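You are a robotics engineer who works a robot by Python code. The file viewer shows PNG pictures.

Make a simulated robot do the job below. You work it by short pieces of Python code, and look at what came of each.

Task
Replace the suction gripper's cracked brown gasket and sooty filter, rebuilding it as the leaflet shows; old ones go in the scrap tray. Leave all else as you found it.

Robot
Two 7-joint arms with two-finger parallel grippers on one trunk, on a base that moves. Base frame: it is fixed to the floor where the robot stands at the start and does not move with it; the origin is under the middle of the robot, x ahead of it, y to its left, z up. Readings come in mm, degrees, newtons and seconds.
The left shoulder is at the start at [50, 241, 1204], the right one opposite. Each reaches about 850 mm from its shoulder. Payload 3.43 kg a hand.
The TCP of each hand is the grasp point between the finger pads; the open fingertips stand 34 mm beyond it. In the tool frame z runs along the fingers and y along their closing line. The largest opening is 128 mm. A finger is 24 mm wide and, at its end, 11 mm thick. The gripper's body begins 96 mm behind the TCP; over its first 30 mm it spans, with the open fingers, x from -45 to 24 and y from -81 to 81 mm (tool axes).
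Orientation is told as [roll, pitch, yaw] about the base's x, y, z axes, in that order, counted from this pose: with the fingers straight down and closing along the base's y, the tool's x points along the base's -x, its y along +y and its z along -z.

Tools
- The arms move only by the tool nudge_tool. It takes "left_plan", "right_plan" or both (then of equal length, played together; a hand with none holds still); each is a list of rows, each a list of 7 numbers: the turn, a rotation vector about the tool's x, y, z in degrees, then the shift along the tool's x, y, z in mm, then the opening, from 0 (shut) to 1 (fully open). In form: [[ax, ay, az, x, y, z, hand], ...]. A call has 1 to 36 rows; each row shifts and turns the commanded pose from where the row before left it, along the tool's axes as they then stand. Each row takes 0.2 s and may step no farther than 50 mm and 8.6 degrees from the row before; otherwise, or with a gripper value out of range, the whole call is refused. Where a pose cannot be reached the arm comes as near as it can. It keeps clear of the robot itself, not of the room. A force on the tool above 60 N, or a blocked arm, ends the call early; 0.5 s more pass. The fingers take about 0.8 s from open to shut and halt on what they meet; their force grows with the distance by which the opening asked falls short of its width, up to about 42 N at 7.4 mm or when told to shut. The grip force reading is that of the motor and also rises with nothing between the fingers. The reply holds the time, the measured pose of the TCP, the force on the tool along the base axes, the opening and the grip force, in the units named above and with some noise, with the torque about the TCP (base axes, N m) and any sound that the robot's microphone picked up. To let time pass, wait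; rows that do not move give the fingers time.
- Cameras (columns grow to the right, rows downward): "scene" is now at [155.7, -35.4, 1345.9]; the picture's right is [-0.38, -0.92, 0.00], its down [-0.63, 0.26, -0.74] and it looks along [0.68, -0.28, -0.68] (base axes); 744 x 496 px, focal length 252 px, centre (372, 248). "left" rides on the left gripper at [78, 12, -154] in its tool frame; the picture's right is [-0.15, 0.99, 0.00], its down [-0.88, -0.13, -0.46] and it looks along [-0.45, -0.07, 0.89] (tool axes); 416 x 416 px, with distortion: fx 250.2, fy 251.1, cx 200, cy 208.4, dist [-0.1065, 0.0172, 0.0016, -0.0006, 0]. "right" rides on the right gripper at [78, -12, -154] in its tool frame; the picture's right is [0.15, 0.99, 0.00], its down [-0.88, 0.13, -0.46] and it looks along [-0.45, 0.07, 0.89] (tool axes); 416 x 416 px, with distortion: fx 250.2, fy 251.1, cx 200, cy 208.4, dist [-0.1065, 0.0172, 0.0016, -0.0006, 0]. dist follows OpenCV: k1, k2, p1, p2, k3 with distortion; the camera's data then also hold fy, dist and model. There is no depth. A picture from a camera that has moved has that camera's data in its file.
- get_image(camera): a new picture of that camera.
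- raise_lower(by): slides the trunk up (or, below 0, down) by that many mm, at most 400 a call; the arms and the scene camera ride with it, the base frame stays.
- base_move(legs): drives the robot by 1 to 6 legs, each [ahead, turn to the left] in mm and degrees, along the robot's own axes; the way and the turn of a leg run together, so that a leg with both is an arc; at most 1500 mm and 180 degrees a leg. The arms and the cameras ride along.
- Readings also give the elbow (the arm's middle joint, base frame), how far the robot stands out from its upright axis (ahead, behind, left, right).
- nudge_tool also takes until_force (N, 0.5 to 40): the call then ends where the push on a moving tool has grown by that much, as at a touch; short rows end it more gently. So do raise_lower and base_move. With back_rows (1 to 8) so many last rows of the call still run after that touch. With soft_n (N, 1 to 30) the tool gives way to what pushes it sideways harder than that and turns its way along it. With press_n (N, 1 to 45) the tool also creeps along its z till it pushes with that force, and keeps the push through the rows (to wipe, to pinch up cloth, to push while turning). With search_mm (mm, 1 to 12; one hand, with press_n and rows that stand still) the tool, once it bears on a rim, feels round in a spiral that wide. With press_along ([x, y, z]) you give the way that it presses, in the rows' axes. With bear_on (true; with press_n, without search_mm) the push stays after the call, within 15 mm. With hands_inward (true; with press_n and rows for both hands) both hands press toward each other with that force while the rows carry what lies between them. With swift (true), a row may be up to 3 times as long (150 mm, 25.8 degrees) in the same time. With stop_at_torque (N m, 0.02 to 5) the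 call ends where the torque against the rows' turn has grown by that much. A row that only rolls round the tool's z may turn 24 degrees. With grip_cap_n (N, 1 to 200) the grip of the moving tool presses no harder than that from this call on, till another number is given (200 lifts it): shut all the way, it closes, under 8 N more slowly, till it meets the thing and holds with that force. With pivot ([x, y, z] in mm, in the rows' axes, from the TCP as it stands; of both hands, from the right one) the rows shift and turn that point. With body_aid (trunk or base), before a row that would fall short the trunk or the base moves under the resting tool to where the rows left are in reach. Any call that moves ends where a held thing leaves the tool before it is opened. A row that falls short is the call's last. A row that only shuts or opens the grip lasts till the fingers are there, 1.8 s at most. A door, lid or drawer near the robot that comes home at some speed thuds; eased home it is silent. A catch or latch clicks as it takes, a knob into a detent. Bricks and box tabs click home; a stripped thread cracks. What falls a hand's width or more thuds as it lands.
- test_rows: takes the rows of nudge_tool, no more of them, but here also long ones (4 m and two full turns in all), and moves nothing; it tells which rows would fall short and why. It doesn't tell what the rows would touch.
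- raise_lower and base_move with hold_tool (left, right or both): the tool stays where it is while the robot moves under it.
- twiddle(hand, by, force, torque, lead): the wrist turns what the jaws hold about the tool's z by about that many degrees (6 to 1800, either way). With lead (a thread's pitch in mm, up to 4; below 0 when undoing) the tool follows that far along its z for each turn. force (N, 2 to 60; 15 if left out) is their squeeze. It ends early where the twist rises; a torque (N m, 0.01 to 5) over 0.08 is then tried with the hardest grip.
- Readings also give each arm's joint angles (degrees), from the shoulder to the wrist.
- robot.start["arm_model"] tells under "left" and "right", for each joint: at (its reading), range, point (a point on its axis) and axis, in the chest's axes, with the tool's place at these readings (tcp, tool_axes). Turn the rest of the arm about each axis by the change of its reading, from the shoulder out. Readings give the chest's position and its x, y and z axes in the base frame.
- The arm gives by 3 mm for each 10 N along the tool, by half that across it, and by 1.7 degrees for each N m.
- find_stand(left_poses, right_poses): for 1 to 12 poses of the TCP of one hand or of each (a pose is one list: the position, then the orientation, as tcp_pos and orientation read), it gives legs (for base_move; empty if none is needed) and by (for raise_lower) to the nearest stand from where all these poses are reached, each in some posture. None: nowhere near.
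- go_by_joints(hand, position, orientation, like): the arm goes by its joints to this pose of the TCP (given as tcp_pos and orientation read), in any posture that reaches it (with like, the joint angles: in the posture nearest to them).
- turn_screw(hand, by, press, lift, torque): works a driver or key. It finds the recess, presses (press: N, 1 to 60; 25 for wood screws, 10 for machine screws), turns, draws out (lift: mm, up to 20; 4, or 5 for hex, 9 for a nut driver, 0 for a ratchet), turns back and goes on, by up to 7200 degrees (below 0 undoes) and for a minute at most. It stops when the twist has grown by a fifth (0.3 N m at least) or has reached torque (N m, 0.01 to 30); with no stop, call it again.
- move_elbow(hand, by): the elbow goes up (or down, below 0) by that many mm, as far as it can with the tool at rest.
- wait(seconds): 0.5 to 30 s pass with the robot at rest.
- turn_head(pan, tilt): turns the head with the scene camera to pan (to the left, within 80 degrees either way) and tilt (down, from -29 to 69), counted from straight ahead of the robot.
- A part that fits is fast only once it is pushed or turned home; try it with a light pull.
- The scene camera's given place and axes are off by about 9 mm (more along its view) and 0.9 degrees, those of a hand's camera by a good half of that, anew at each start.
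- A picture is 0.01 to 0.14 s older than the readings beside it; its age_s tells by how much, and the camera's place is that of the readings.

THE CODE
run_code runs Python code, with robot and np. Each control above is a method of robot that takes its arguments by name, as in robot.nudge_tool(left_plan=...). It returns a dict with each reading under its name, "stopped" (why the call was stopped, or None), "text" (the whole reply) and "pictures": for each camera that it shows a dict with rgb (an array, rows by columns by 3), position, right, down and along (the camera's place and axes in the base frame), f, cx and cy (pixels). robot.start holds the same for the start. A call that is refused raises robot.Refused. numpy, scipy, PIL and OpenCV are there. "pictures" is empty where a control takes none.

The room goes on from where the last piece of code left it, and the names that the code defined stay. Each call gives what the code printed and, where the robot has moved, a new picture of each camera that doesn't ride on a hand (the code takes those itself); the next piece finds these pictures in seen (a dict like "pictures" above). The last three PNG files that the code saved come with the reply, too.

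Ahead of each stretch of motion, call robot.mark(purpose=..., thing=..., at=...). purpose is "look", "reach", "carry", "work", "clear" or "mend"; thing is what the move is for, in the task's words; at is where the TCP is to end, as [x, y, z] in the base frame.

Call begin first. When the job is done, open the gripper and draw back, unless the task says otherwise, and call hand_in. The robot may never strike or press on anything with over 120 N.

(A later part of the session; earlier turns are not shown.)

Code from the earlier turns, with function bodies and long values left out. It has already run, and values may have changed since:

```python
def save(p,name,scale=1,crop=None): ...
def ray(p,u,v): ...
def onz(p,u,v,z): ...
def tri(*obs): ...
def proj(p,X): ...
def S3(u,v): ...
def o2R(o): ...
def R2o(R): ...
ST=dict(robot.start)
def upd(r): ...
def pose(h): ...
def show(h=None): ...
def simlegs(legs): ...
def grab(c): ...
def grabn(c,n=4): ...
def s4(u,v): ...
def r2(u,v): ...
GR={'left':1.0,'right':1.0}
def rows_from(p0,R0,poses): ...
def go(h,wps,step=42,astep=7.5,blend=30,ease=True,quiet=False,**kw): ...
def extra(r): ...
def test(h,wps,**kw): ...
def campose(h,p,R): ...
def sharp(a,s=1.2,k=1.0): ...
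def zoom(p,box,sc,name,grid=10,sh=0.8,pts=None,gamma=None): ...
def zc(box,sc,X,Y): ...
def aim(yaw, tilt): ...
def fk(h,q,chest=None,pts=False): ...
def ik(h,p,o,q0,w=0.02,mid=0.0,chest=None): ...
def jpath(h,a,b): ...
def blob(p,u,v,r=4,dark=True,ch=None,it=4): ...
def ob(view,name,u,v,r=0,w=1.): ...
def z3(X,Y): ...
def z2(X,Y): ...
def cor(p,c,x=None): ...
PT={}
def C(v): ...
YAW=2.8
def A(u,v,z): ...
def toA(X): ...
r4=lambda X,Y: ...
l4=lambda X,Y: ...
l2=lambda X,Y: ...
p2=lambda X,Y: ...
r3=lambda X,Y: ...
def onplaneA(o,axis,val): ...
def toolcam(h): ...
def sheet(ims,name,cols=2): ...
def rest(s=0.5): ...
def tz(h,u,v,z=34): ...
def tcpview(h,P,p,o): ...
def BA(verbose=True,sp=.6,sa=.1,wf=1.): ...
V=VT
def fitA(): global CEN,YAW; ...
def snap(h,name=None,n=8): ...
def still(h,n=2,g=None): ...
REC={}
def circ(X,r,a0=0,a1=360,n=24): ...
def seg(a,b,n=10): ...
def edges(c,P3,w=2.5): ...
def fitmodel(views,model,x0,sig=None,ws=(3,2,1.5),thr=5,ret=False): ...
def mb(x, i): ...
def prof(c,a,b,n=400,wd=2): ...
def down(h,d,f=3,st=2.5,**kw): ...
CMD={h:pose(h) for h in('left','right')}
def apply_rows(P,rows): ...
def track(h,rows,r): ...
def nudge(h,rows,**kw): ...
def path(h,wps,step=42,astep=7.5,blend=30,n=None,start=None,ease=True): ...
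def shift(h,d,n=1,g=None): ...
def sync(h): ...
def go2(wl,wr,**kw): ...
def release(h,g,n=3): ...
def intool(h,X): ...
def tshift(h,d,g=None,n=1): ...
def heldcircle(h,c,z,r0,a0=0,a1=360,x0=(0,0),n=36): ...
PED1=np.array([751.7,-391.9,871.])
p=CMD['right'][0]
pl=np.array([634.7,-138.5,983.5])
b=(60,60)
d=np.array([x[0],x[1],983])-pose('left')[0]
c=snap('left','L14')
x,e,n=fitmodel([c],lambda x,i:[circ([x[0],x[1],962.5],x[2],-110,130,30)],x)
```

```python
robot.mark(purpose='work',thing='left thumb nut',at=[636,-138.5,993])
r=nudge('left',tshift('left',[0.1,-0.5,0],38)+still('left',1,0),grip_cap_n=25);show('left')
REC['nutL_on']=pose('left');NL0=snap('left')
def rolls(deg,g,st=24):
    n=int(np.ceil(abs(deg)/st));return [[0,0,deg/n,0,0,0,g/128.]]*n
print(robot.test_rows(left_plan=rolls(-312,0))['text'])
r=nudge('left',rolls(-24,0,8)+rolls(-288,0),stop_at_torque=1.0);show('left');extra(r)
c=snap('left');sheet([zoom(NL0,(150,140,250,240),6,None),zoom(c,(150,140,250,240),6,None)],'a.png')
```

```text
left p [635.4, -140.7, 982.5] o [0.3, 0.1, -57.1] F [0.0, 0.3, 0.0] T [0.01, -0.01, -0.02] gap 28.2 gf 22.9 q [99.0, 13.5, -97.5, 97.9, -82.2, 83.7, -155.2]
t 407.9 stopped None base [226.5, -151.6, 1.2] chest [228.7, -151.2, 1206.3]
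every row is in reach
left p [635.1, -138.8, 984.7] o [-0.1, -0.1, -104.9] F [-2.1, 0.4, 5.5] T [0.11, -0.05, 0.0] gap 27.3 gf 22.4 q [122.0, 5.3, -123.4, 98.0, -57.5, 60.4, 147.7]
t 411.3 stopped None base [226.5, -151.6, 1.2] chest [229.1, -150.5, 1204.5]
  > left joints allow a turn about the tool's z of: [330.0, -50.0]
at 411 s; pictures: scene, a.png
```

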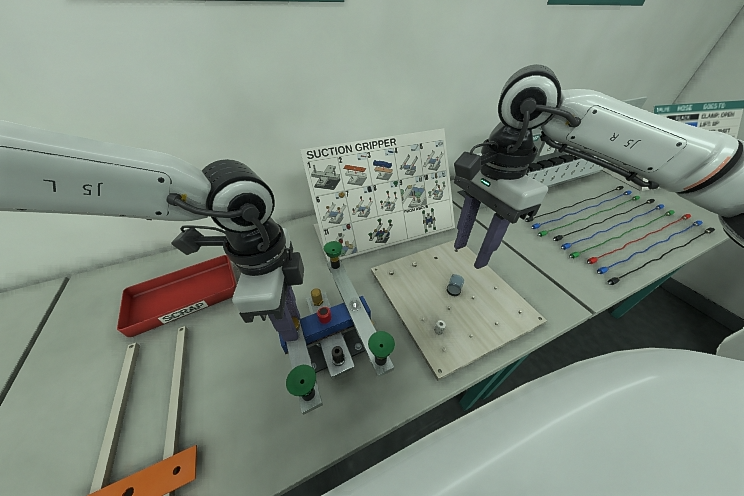

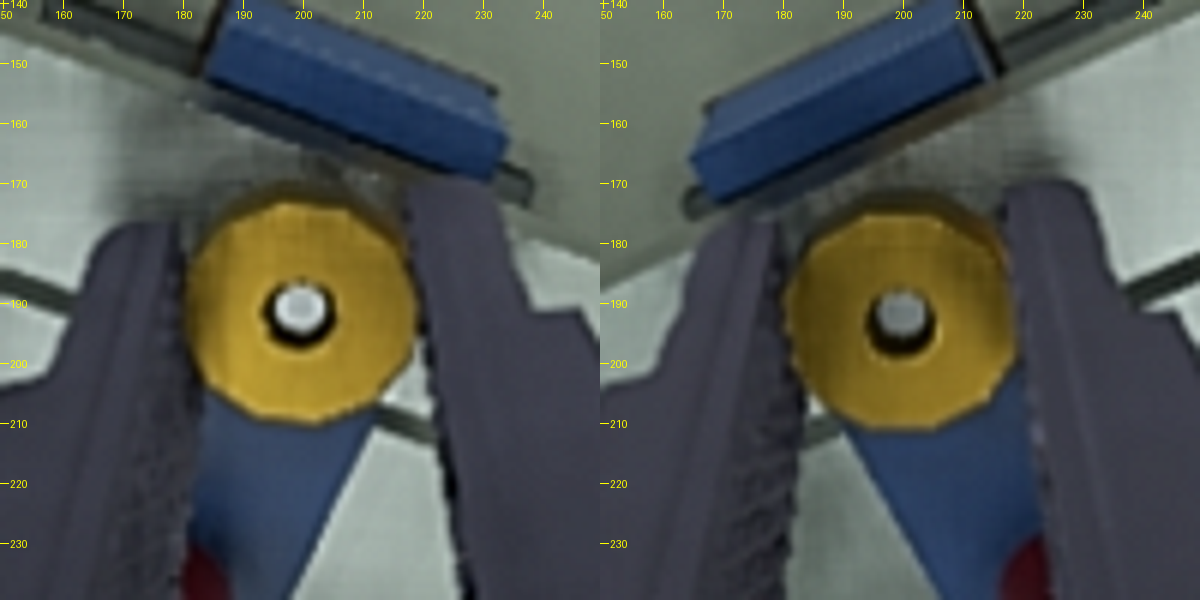

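```python
def stroke(h,deg,dz,gopen=42,**kw):
    g=gopen/128.
    rows=[[0,0,0,0,0,0,g]]+rolls(-deg,gopen)+[[0,0,0,0,0,float(-dz),g]]+[[0,0,0,0,0,0,0]]+rolls(deg,0)
    return nudge(h,rows,**kw)
for i in range(6):
    r=stroke('left',-312,1.0);show('left')
    if r['stopped'] or np.abs(ST['left_force']).max()>15: extra(r);break
c=snap('left');sheet([zoom(NL0,(150,140,250,240),6,None),zoom(c,(150,140,250,240),6,None)],'a.png')
```

```text
left p [635.0, -139.7, 984.7] o [-0.1, -0.1, -104.6] F [-2.4, 0.2, 0.2] T [-0.14, 0.04, -0.04] gap 27.3 gf 23.5 q [121.6, 5.4, -122.8, 97.9, -58.0, 60.8, 148.5]
t 419.3 stopped None base [226.5, -151.6, 1.2] chest [229.5, -150.6, 1205.0]
left p [635.5, -139.3, 987.0] o [-0.1, -0.1, -105.0] F [-1.4, -0.8, 2.2] T [-0.11, 0.08, -0.02] gap 27.3 gf 21.8 q [121.2, 6.1, -121.8, 98.0, -58.8, 61.9, 148.5]
t 427.0 stopped None base [226.5, -151.6, 1.2] chest [228.0, -151.1, 1203.1]
left p [634.2, -138.8, 988.0] o [-0.1, -0.2, -105.0] F [-2.0, -0.4, 2.2] T [0.02, 0.02, -0.02] gap 27.3 gf 23.7 q [120.4, 6.4, -121.1, 97.9, -59.8, 62.5, 149.0]
t 434.8 stopped None base [226.5, -151.6, 1.2] chest [228.9, -150.3, 1204.6]
left p [634.6, -139.0, 988.3] o [-0.2, 0.0, -104.8] F [-2.4, 0.0, 1.4] T [-0.01, 0.05, 0.01] gap 27.3 gf 23.4 q [120.5, 6.2, -121.1, 97.7, -59.6, 62.7, 149.0]
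t 442.3 stopped None base [226.5, -151.6, 1.2] chest [229.0, -150.3, 1204.5]
left p [635.3, -140.3, 989.2] o [-0.4, 0.1, -105.0] F [-2.0, -2.5, -0.4] T [0.02, 0.11, 0.01] gap 27.2 gf 24.3 q [120.0, 6.6, -120.2, 97.6, -60.1, 63.6, 149.1]
t 449.8 stopped None base [226.5, -151.6, 1.2] chest [227.1, -150.3, 1203.2]
left p [635.2, -140.2, 989.7] o [0.0, 0.0, -104.9] F [-2.3, -0.1, 0.3] T [-0.03, 0.08, -0.02] gap 27.3 gf 24.6 q [120.2, 6.9, -120.1, 98.0, -60.5, 63.4, 149.5]
t 457.6 stopped None base [226.5, -151.6, 1.2] chest [227.1, -150.4, 1202.7]
at 458 s; pictures: scene, a.png
```

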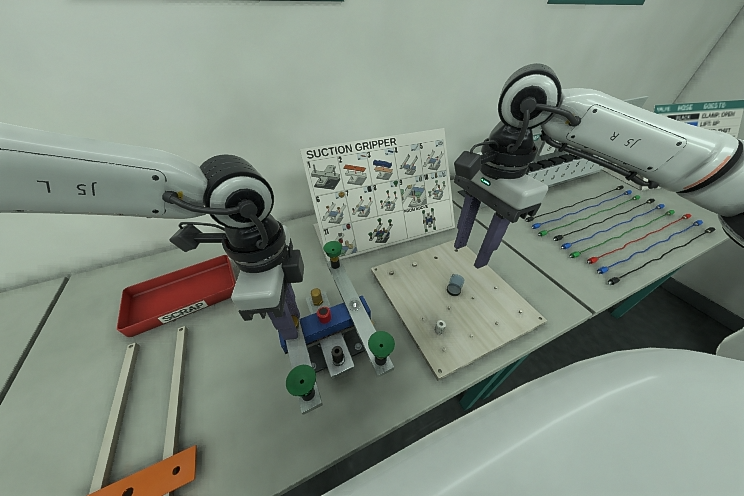

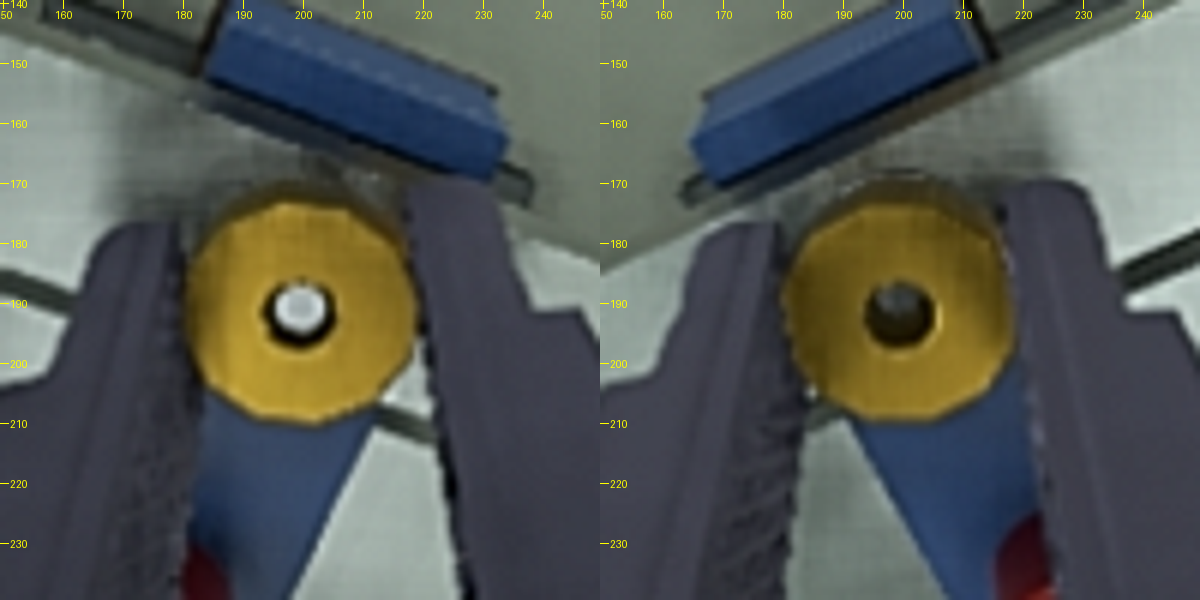

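```python
r=stroke('left',-312,0.6);show('left')
r=nudge('left',shift('left',[0,0,2.5],1)+still('left',3));show('left');extra(r)
c=snap('left');sheet([zoom(NL0,(150,140,250,240),6,None),zoom(c,(150,140,250,240),6,None)],'a.png')
```

```text
left p [635.0, -139.2, 989.3] o [-0.1, 0.1, -104.8] F [-2.8, -0.9, 0.4] T [-0.02, 0.1, -0.01] gap 27.3 gf 24.2 q [119.8, 7.1, -119.5, 97.7, -60.6, 64.2, 149.5]
t 465.5 stopped None base [226.5, -151.6, 1.2] chest [227.7, -151.3, 1202.7]
left p [634.2, -139.8, 992.0] o [-0.2, 0.0, -104.8] F [-3.5, -1.7, -1.1] T [-0.03, 0.12, 0.02] gap 27.3 gf 23.7 q [119.9, 7.2, -119.3, 97.6, -60.4, 64.4, 149.3]
t 466.4 stopped None base [226.5, -151.6, 1.2] chest [227.7, -151.2, 1202.8]
  > left joints allow a turn about the tool's z of: [330.0, -50.0]
at 466 s; pictures: scene, a.png
```

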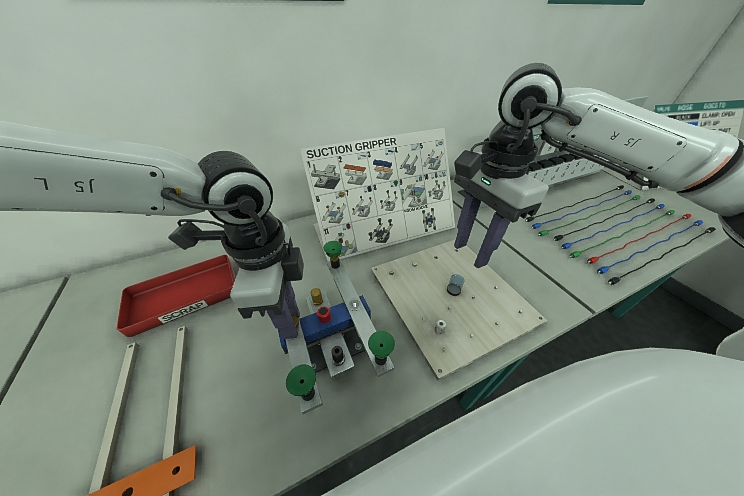

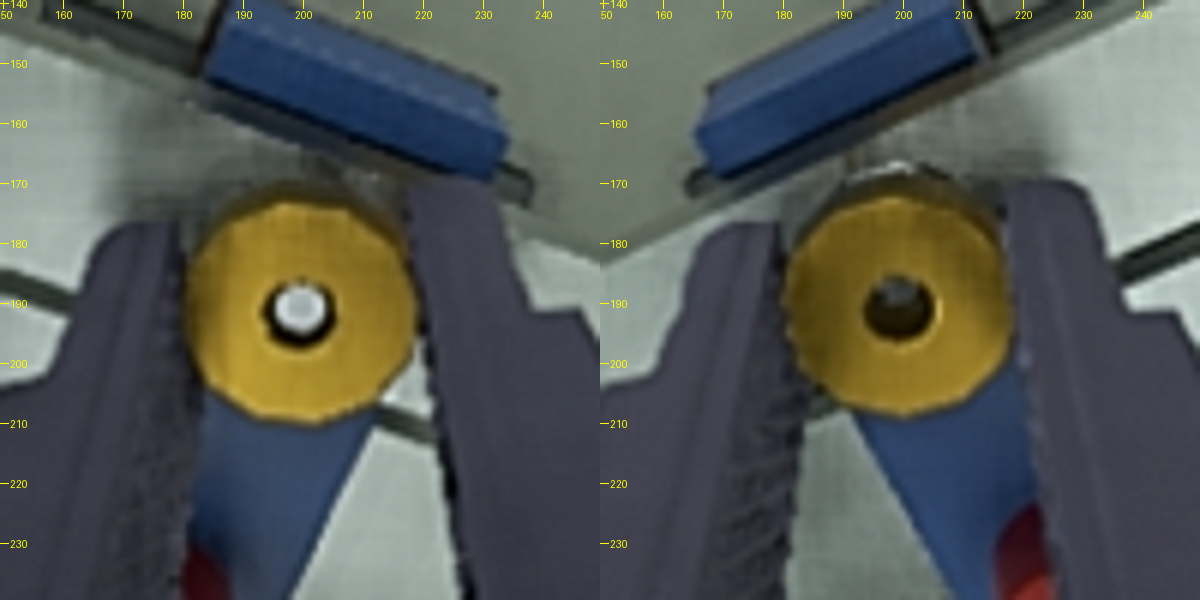

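```python
r=stroke('left',-312,-2.2);show('left');Na=snap('left')
F=np.array(ST['left_force'])
r=nudge('left',shift('left',[F[0]*.15,F[1]*.15,2.5],1)+still('left',3));show('left');extra(r)
Nb=snap('left');sheet([zoom(Na,(150,140,250,240),6,None),zoom(Nb,(150,140,250,240),6,None)],'a.png')
for k in(NL0,c,Na,Nb): print(heldcircle('left',k,21,14.5,100,260),heldcircle('left',k,21,4.3,100,260))
```

```text
left p [634.1, -138.0, 990.3] o [-0.2, 0.1, -104.5] F [-1.7, 0.1, 3.6] T [0.03, 0.03, -0.03] gap 27.3 gf 24.2 q [118.7, 7.7, -118.2, 97.7, -62.1, 65.5, 150.5]
t 474.2 stopped None base [226.5, -151.6, 1.2] chest [227.6, -150.9, 1203.0]
left p [634.2, -138.8, 992.6] o [0.0, 0.1, -104.9] F [-0.3, 0.3, -0.4] T [0.01, 0.01, -0.02] gap 27.3 gf 24.0 q [118.9, 7.8, -118.0, 97.9, -62.1, 65.6, 150.3]
t 475.0 stopped None base [226.5, -151.6, 1.2] chest [227.9, -151.1, 1203.0]
  > left joints allow a turn about the tool's z of: [330.0, -50.0]
(array([ 1.4 ,  0.13, 14.69]), 0.19, 35) (array([ 1.04, -0.41,  4.28]), 0.05, 31)
(array([ 1.93, -0.27, 14.12]), 0.17, 35) (array([ 2.27, -0.32,  4.38]), 0.01, 36)
(array([ 1.03, -0.22, 14.15]), 0.2, 33) (array([ 1.02, -0.26,  4.19]), 0.08, 36)
(array([ 1.07, -0.22, 14.19]), 0.18, 34) (array([ 1.04, -0.25,  4.19]), 0.09, 36)
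at 475 s; pictures: scene, a.png
```

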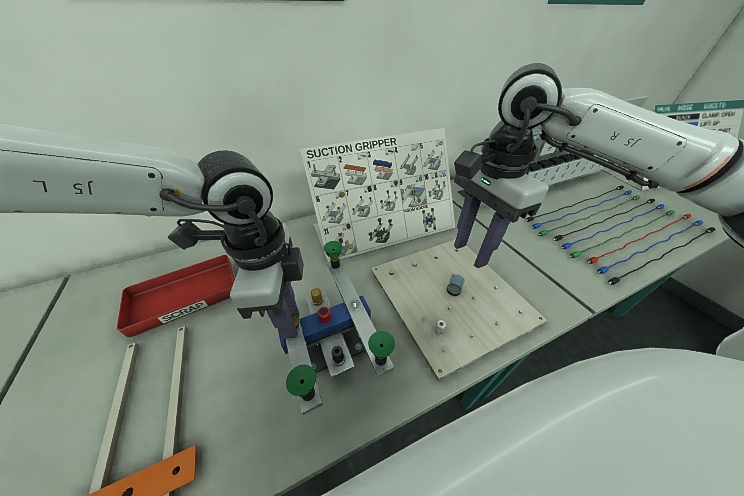

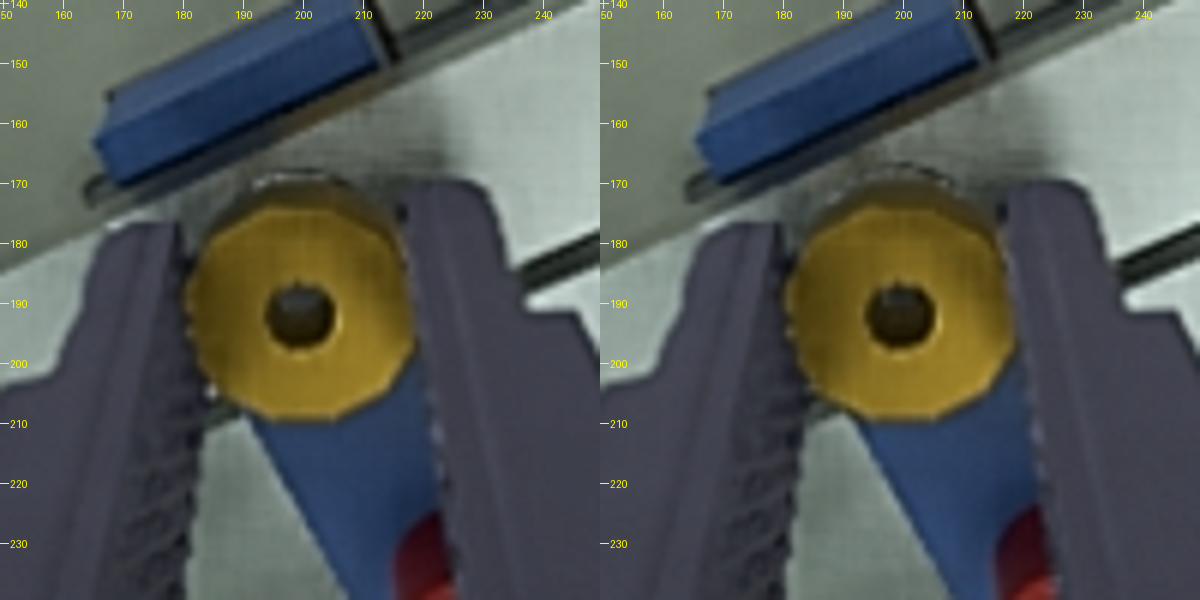

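```python
REC['nutL_off']=pose('left');REC['nutL_cmd']=CMD['left']
robot.mark(purpose='carry',thing='left thumb nut',at=[550,-5,887])
r=nudge('left',shift('left',[0,0,10],4),grip_cap_n=20);show('left');extra(r)
Nc=snap('left');print(heldcircle('left',Nc,21,4.3,100,260));s=snap('scene')
sheet([zoom(Nc,(150,140,250,240),6,None),zoom(s,(260,285,320,345),10,None)],'a.png')
```

```text
left p [635.0, -138.3, 1002.2] o [0.1, 0.1, -104.9] F [-0.1, -0.5, -0.7] T [0.0, -0.02, 0.04] gap 27.3 gf 21.7 q [119.7, 8.2, -117.2, 97.7, -61.3, 66.7, 149.8]
t 476.1 stopped None base [226.5, -151.6, 1.2] chest [227.9, -151.0, 1203.0]
  > left joints allow a turn about the tool's z of: [330.0, -50.0]
(array([ 1.01, -0.24,  4.18]), 0.07, 36)
at 476 s; pictures: scene, a.png
```

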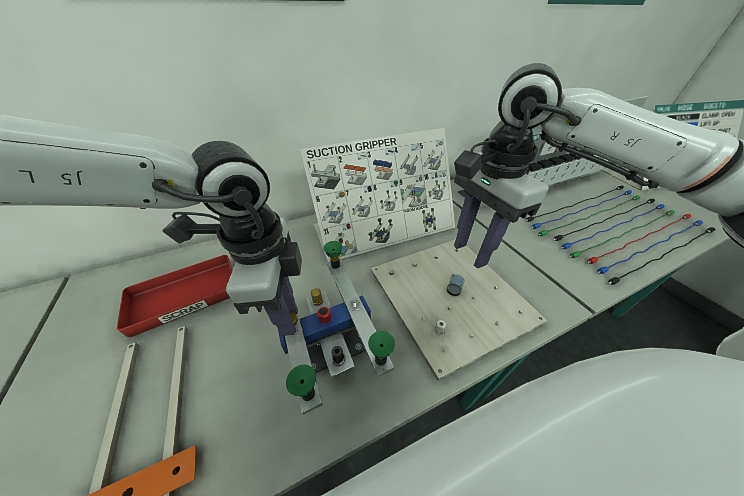

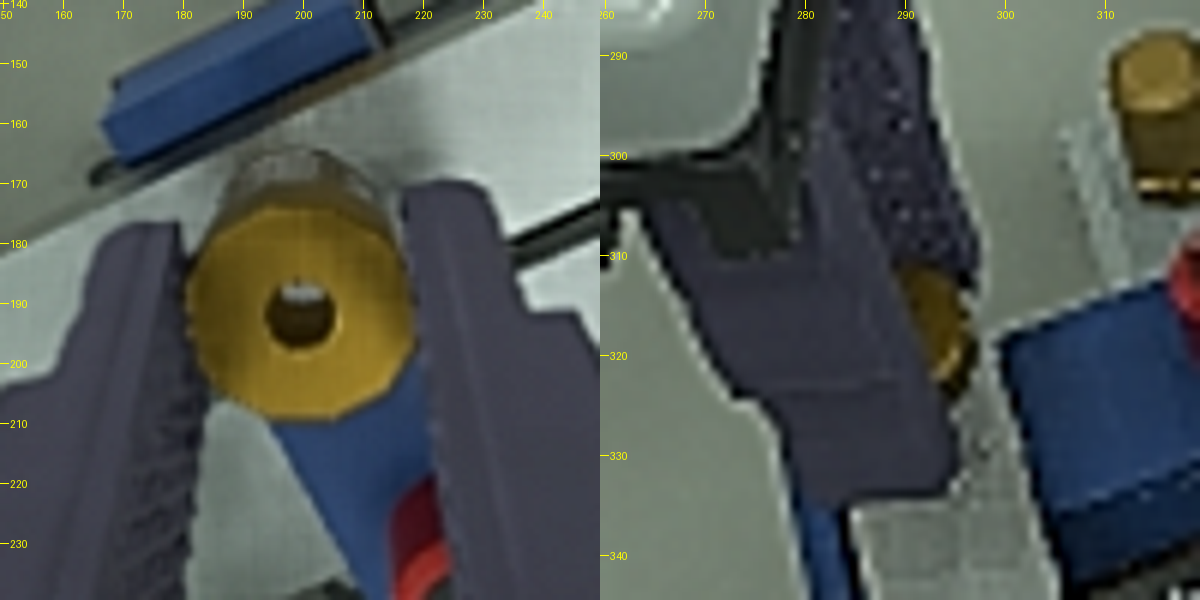

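```python
p=CMD['left'][0]
r=go('left',[(p+[0,6,10],None),([575,-20,990],None),([555,-5,940],None),([555,-5,898],None)],step=[14,30,28,18],blend=25)
c=snap('left','L15');print(heldcircle('left',c,21,4.3,100,260))
if not r['stopped']: r=down('left',18,2.5,2)
c=snap('left');print(heldcircle('left',c,21,4.3,100,260));zoom(c,(0,0,416,300),3,'a.png',20)
```

```text
left p [554.9, -6.2, 897.9] o [0.1, 0.1, -104.9] F [0.4, -0.5, -0.4] T [-0.02, -0.01, -0.01] gap 27.3 gf 21.1 q [112.5, 31.2, -129.1, 127.3, -89.9, 57.5, 163.0]
t 478.7 stopped None base [226.5, -151.6, 1.2] chest [228.0, -151.0, 1202.8]
  > left joints allow a turn about the tool's z of: [330.0, -10.0]
(array([ 1.09, -0.37,  4.21]), 0.02, 36)
left p [555.9, -5.7, 886.5] o [0.1, 0.1, -104.9] F [-0.4, -0.1, 0.4] T [0.0, -0.02, 0.03] gap 27.3 gf 21.3 q [107.9, 32.6, -126.8, 126.5, -93.4, 59.8, 163.6]
t 480.7 stopped stopped in row 7 (left hand): the force on the tool changed by as much as was asked; the commanded pose now lies on the row's line, as far along as the tool got base [226.5, -151.6, 1.2] chest [228.7, -151.2, 1204.7]
(array([ 1.09, -0.3 ,  4.21]), 0.02, 36)
at 481 s; pictures: scene, a.png
```

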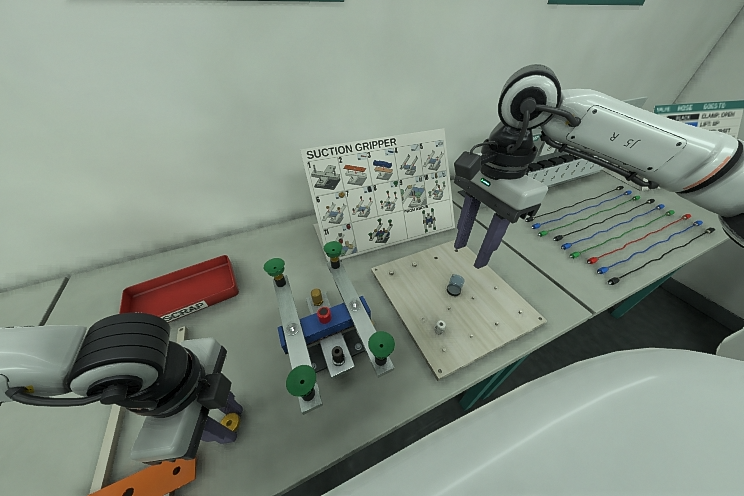

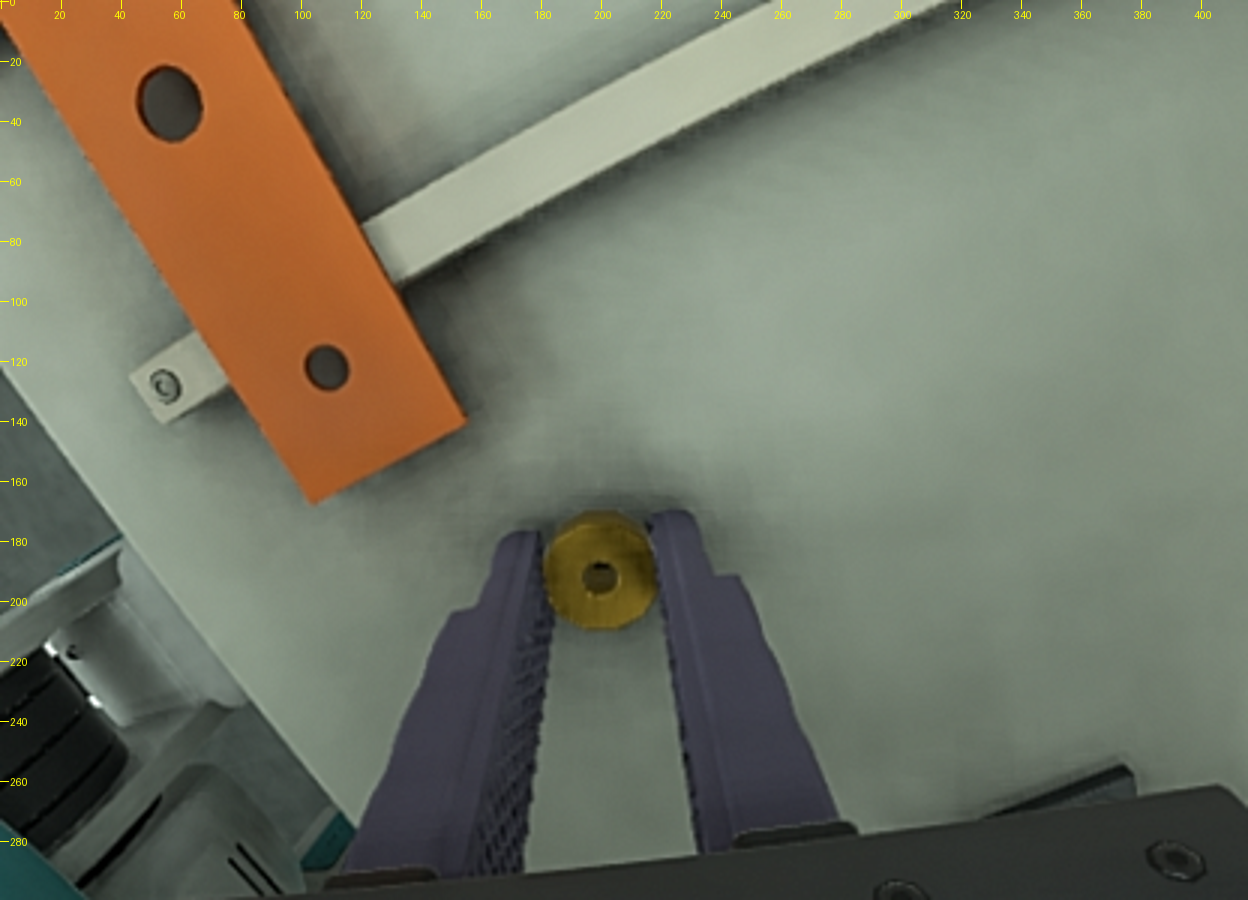

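```python
V['L16']=('left',tcpview('left',c,*pose('left')))
ob('L16','g1',*z3(327,367),10);ob('L16','g2',*z3(170,103),15);ob('L16','rRn',*z3(165,386))
REC['nutL_park']=pose('left');REC['nutL_park_cmd']=CMD['left']
robot.mark(purpose='clear',thing='left thumb nut',at=[555,-5,960])
release('left',40)
pf=np.array([570.3,-201,953.])
robot.mark(purpose='reach',thing='sooty filter',at=pf.tolist())
go('left',[([555,-10,985],None),([562,-70,1060],[0,0,225]),(pf+[0,0,105],[0,0,180+YAW],36),(pf,None)],step=[35,42,42,25],blend=35)
c=snap('left','L17');zoom(c,(100,100,300,280),5,'a.png',20,pts=proj(c,[PT['oldf']]))
print(intool('left',onz(c,*blob(c,*proj(c,PT['oldf']),7),940.6)))
```

```text
left p [569.0, -202.7, 954.5] o [-0.2, 0.0, -177.3] F [0.2, -0.4, 0.1] T [-0.01, -0.02, 0.01] gap 37.0 gf 0.0 q [105.7, 0.5, -106.8, 100.9, -76.9, 71.4, 97.1]
t 485.5 stopped None base [226.5, -151.6, 1.2] chest [228.4, -149.7, 1204.8]
  > left joints allow a turn about the tool's z of: [270.0, -90.0]
[-0.32 -1.07 13.9 ]
at 485 s; pictures: scene, a.png
```

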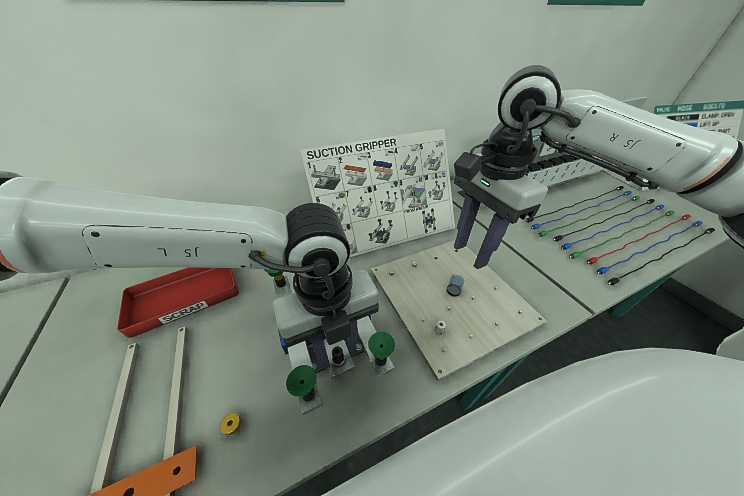

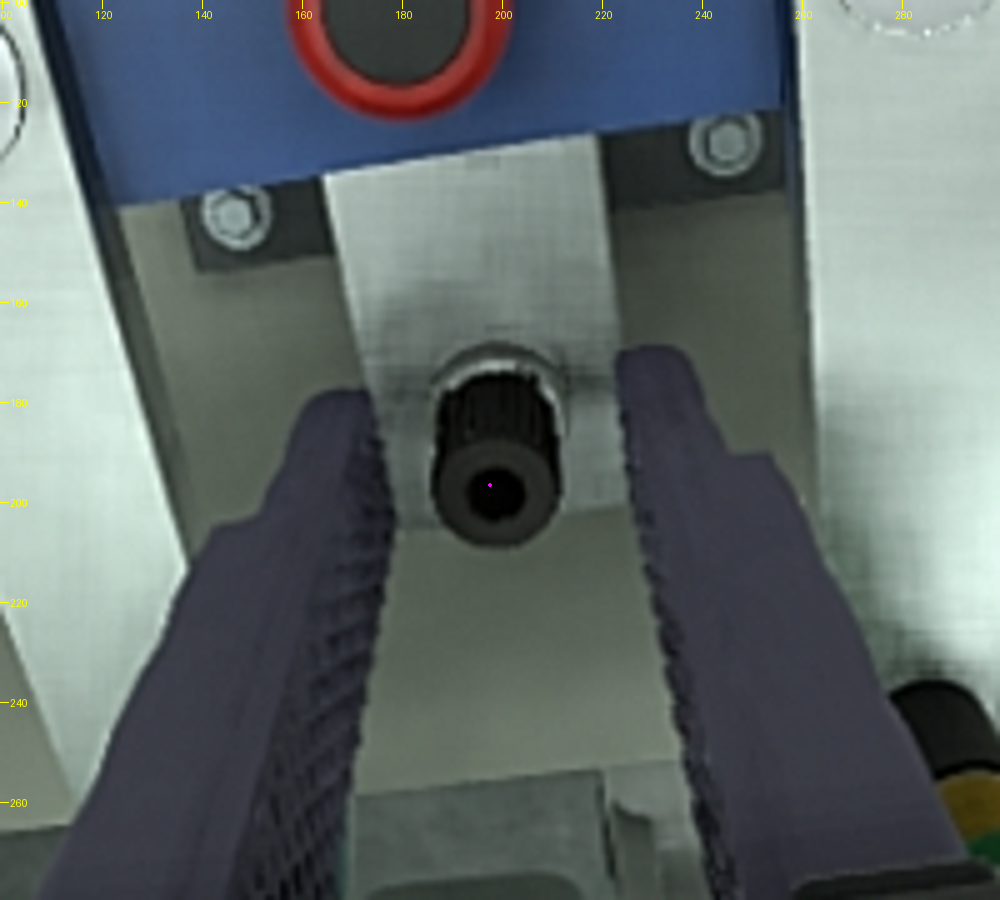

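```python
ob('L17','oldf',*blob(c,*proj(c,PT['oldf']),7));ob('L17','sFL',*zc((100,100),5,237,216));ob('L17','sFR',*zc((100,100),5,726,144))
robot.mark(purpose='work',thing='sooty filter',at=[570,-201,985])
r=nudge('left',tshift('left',[-0.3,-1.0,0],30)+still('left',1,0),grip_cap_n=18);show('left');REC['oldf']=pose('left')
r=nudge('left',shift('left',[0,0,30],7),until_force=12);show('left');extra(r)
c=snap('left');s=snap('scene','P18');print(heldcircle('left',c,13,4.3))
sheet([zoom(c,(140,130,260,240),6,None),zoom(s,(105,240,250,345),6,None)],'a.png',1)
zoom(C('L4'),(290,30,416,200),6,'b.png')
```

```text
left p [570.7, -200.8, 954.7] o [-0.2, 0.1, -177.3] F [-0.2, -0.6, 0.1] T [-0.03, -0.02, -0.01] gap 17.4 gf 15.6 q [105.7, 0.7, -106.9, 101.1, -77.0, 71.4, 97.0]
t 487.0 stopped None base [226.5, -151.6, 1.2] chest [228.4, -149.8, 1204.8]
left p [570.8, -201.8, 983.9] o [-0.2, 0.1, -177.3] F [0.2, 0.6, -0.6] T [-0.02, 0.01, 0.02] gap 17.4 gf 14.9 q [108.2, 1.5, -104.0, 100.9, -74.0, 74.2, 96.0]
t 488.8 stopped None base [226.5, -151.6, 1.2] chest [228.4, -149.8, 1204.8]
  > left joints allow a turn about the tool's z of: [270.0, -90.0]
(array([-0.59, -0.12,  4.26]), 0.09, 36)
at 489 s; pictures: scene, a.png, b.png
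```

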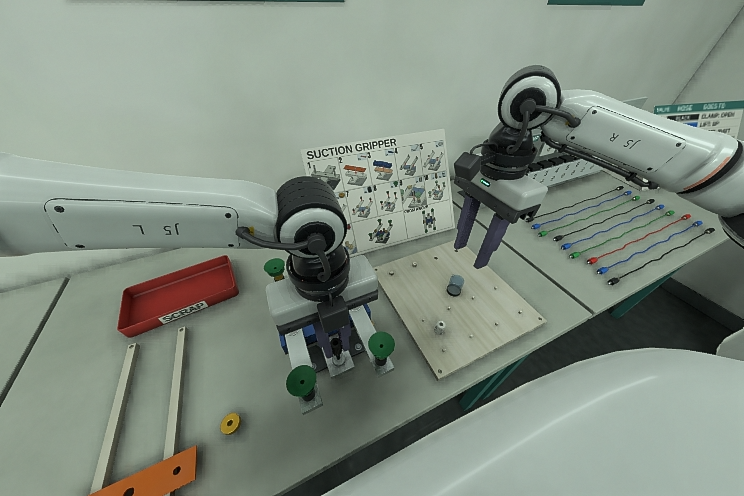

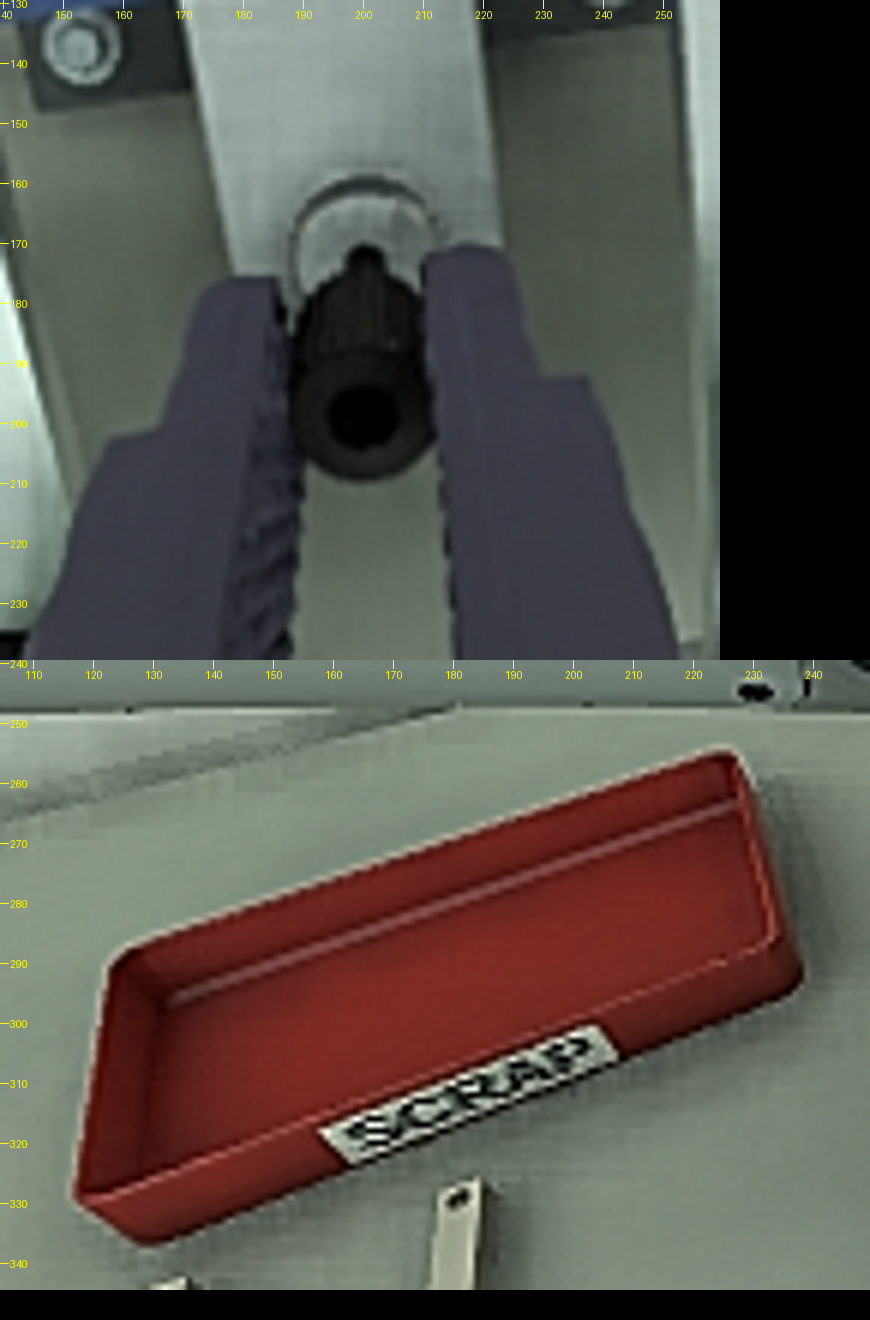

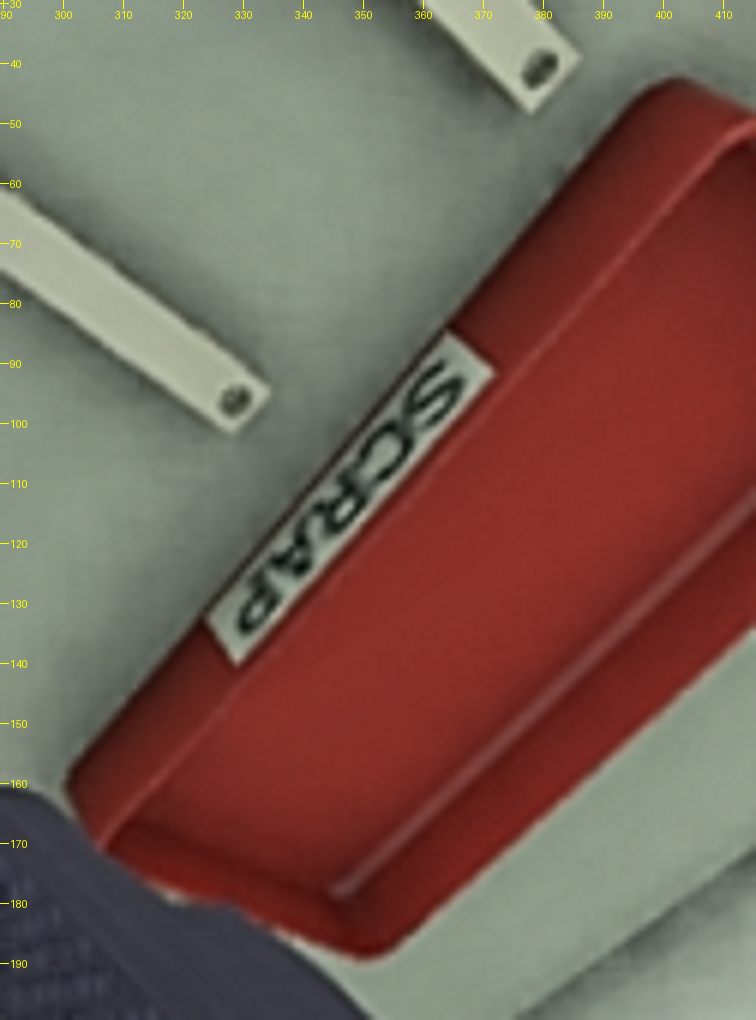

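```python
s=C('P18');l=C('L4')
print('FR top',tri((s,234.5,286),(l,306.5,170)),'BR top',tri((s,226.5,254.5),(l,352,189.5)),'FL top',tri((s,117,329),(l,414,50)))
for uv in[(234.5,286),(226.5,254.5),(117,329),(123,288)]: print(onz(s,*uv,882).round())
print('rail far R',tri((s,181,329),(l,328.7,96.4)))
test('left',[([570,-200,1075],None),([720,-20,1060],[0,-8,150]),([850,40,930],[0,0,150])])
for p,o in[([850,40,900],[0,0,183]),([850,40,900],[0,0,100]),([860,110,895],[0,0,100]),([880,110,895],[0,0,100])]:
    q,e=ik('left',np.array(p),o,np.array(ST['left_joint angles']),w=.01,mid=1);print(p,q.round(),round(e,1))
```

```text
FR top (array([848.7, -17.6, 875.7]), [0.4, 0.4]) BR top (array([966.6,   0.2, 881.9]), [0.6, 0.6]) FL top (array([805.2, 201.3, 887.8]), [1.2, 1.2])
[842. -20. 882.]
[966.  -0. 882.]
[812. 207. 882.]
[935. 227. 882.]
rail far R (array([776.9,  93.3, 864.3]), [0.2, 0.2])
14 rows: every row is in reach
[850, 40, 900] [  88.   13. -102.   42.  -82.   80.   29.] 0.0
[850, 40, 900] [  87.   13. -102.   42.  -83.   80.  -54.] 0.0
[860, 110, 895] [  86.   18. -101.   36.  -82.   80.  -63.] 0.0
[880, 110, 895] [ 84.   4. -97.   9. -83.  82. -77.] 1.0
at 489 s; pictures: scene
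```

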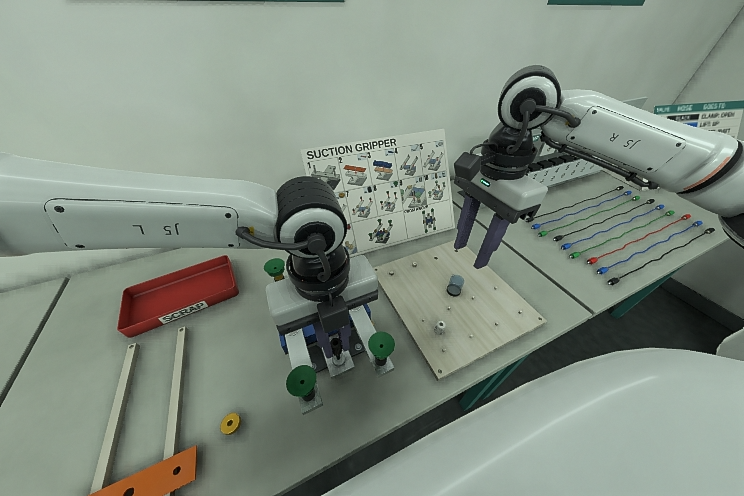

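```python
p=CMD['left'][0]
robot.mark(purpose='carry',thing='sooty filter',at=[853,176,895])
r=go('left',[(p+[0,0,85],None),([640,-60,1065],None),([853,176,985],[0,0,170]),([853,176,908],None)],step=[30,42,45,26],blend=40)
c=snap('left');zoom(c,(0,0,416,300),3,'a.png',20)
if not r['stopped']: r=down('left',22,2.5,2.5)
```

```text
left p [853.1, 174.0, 909.8] o [0.0, -0.1, 169.9] F [0.2, 1.0, -0.6] T [0.01, -0.01, -0.03] gap 17.4 gf 14.6 q [88.6, 24.8, -104.1, 38.0, -79.2, 80.1, 0.9]
t 492.8 stopped None base [226.5, -151.6, 1.2] chest [228.4, -149.8, 1204.6]
  > left joints allow a turn about the tool's z of: [170.0, -170.0]
left p [853.8, 175.6, 895.5] o [0.0, -0.1, 169.9] F [0.3, 0.3, 1.0] T [-0.02, 0.01, 0.01] gap 17.4 gf 14.5 q [87.1, 24.2, -104.0, 36.5, -79.3, 78.9, 0.1]
t 495.0 stopped stopped in row 8 (left hand): the force on the tool changed by as much as was asked; the commanded pose now lies on the row's line, as far along as the tool got base [226.5, -151.6, 1.2] chest [228.4, -149.8, 1204.6]
at 495 s; pictures: scene, a.png
```

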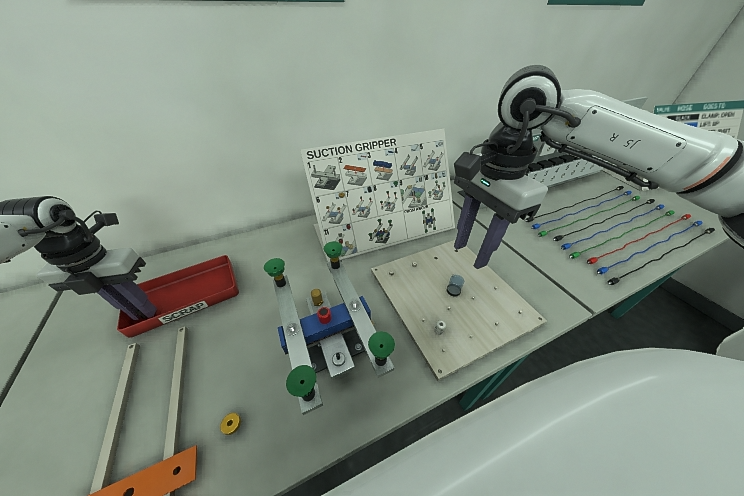

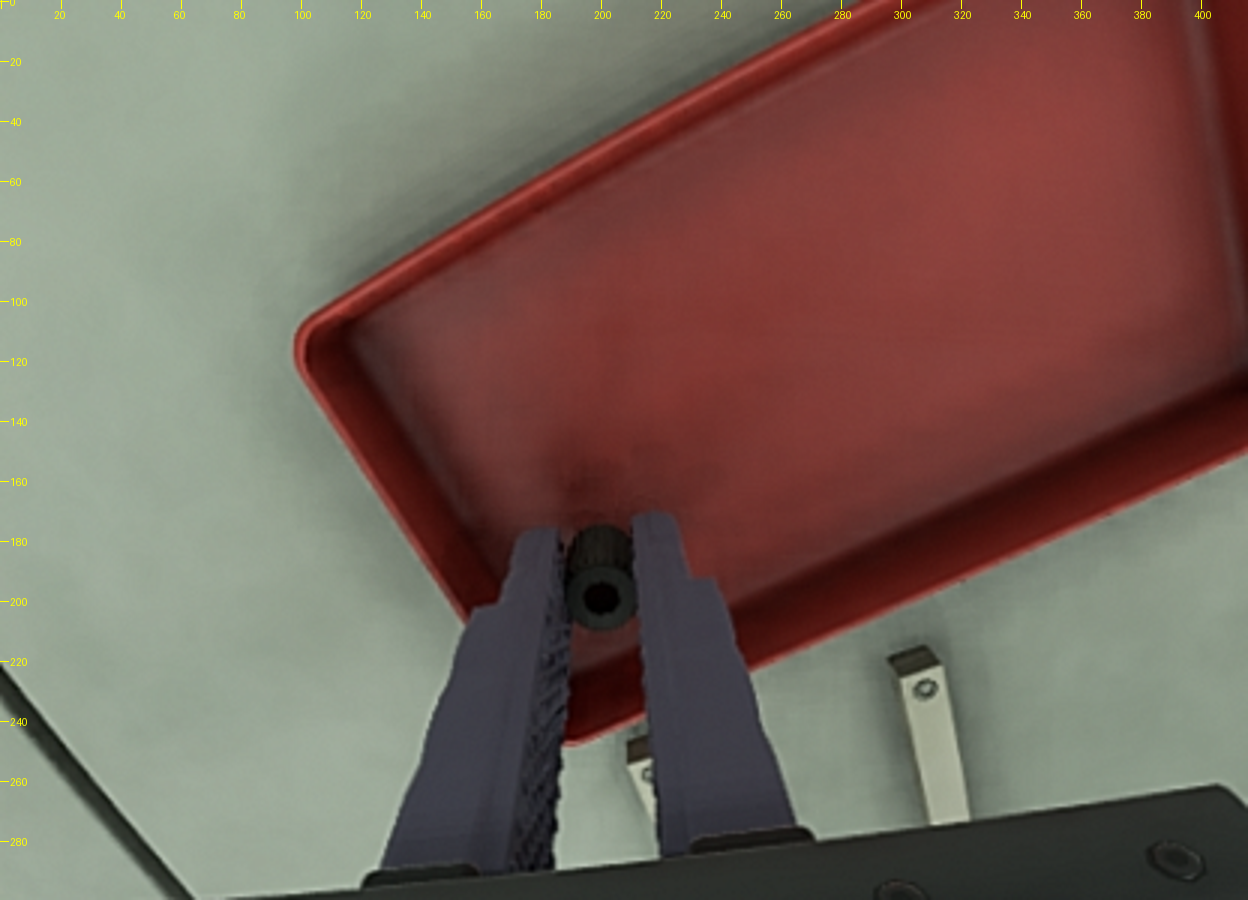

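```python
robot.mark(purpose='clear',thing='sooty filter',at=[850,172,980])
release('left',27)
pb=A(-35,60,962)
robot.mark(purpose='reach',thing='left bar',at=pb.tolist())
r=go('left',[([850,172,975],None),([700,10,1040],[0,0,180+YAW],46),(pb+[0,0,72],None),(pb+[0,0,28],None)],step=[30,45,42,24],blend=35)
c=snap('left','L19');zoom(c,(40,20,360,300),4,'a.png',20,pts=proj(c,[A(0,60,949),A(0,60,959),A(-35,45,947),A(-35,75,947),A(-20,40,940),A(20,40,940)]))
```

```text
left p [601.5, -140.4, 990.3] o [-0.2, 0.2, -177.4] F [0.4, 0.6, -0.2] T [0.0, 0.01, 0.01] gap 45.1 gf 0.0 q [105.5, 13.5, -102.0, 105.3, -77.4, 78.5, 90.0]
t 499.2 stopped None base [226.5, -151.6, 1.2] chest [228.8, -150.2, 1204.4]
  > left joints allow a turn about the tool's z of: [260.0, -120.0]
at 499 s; pictures: scene, a.png
```

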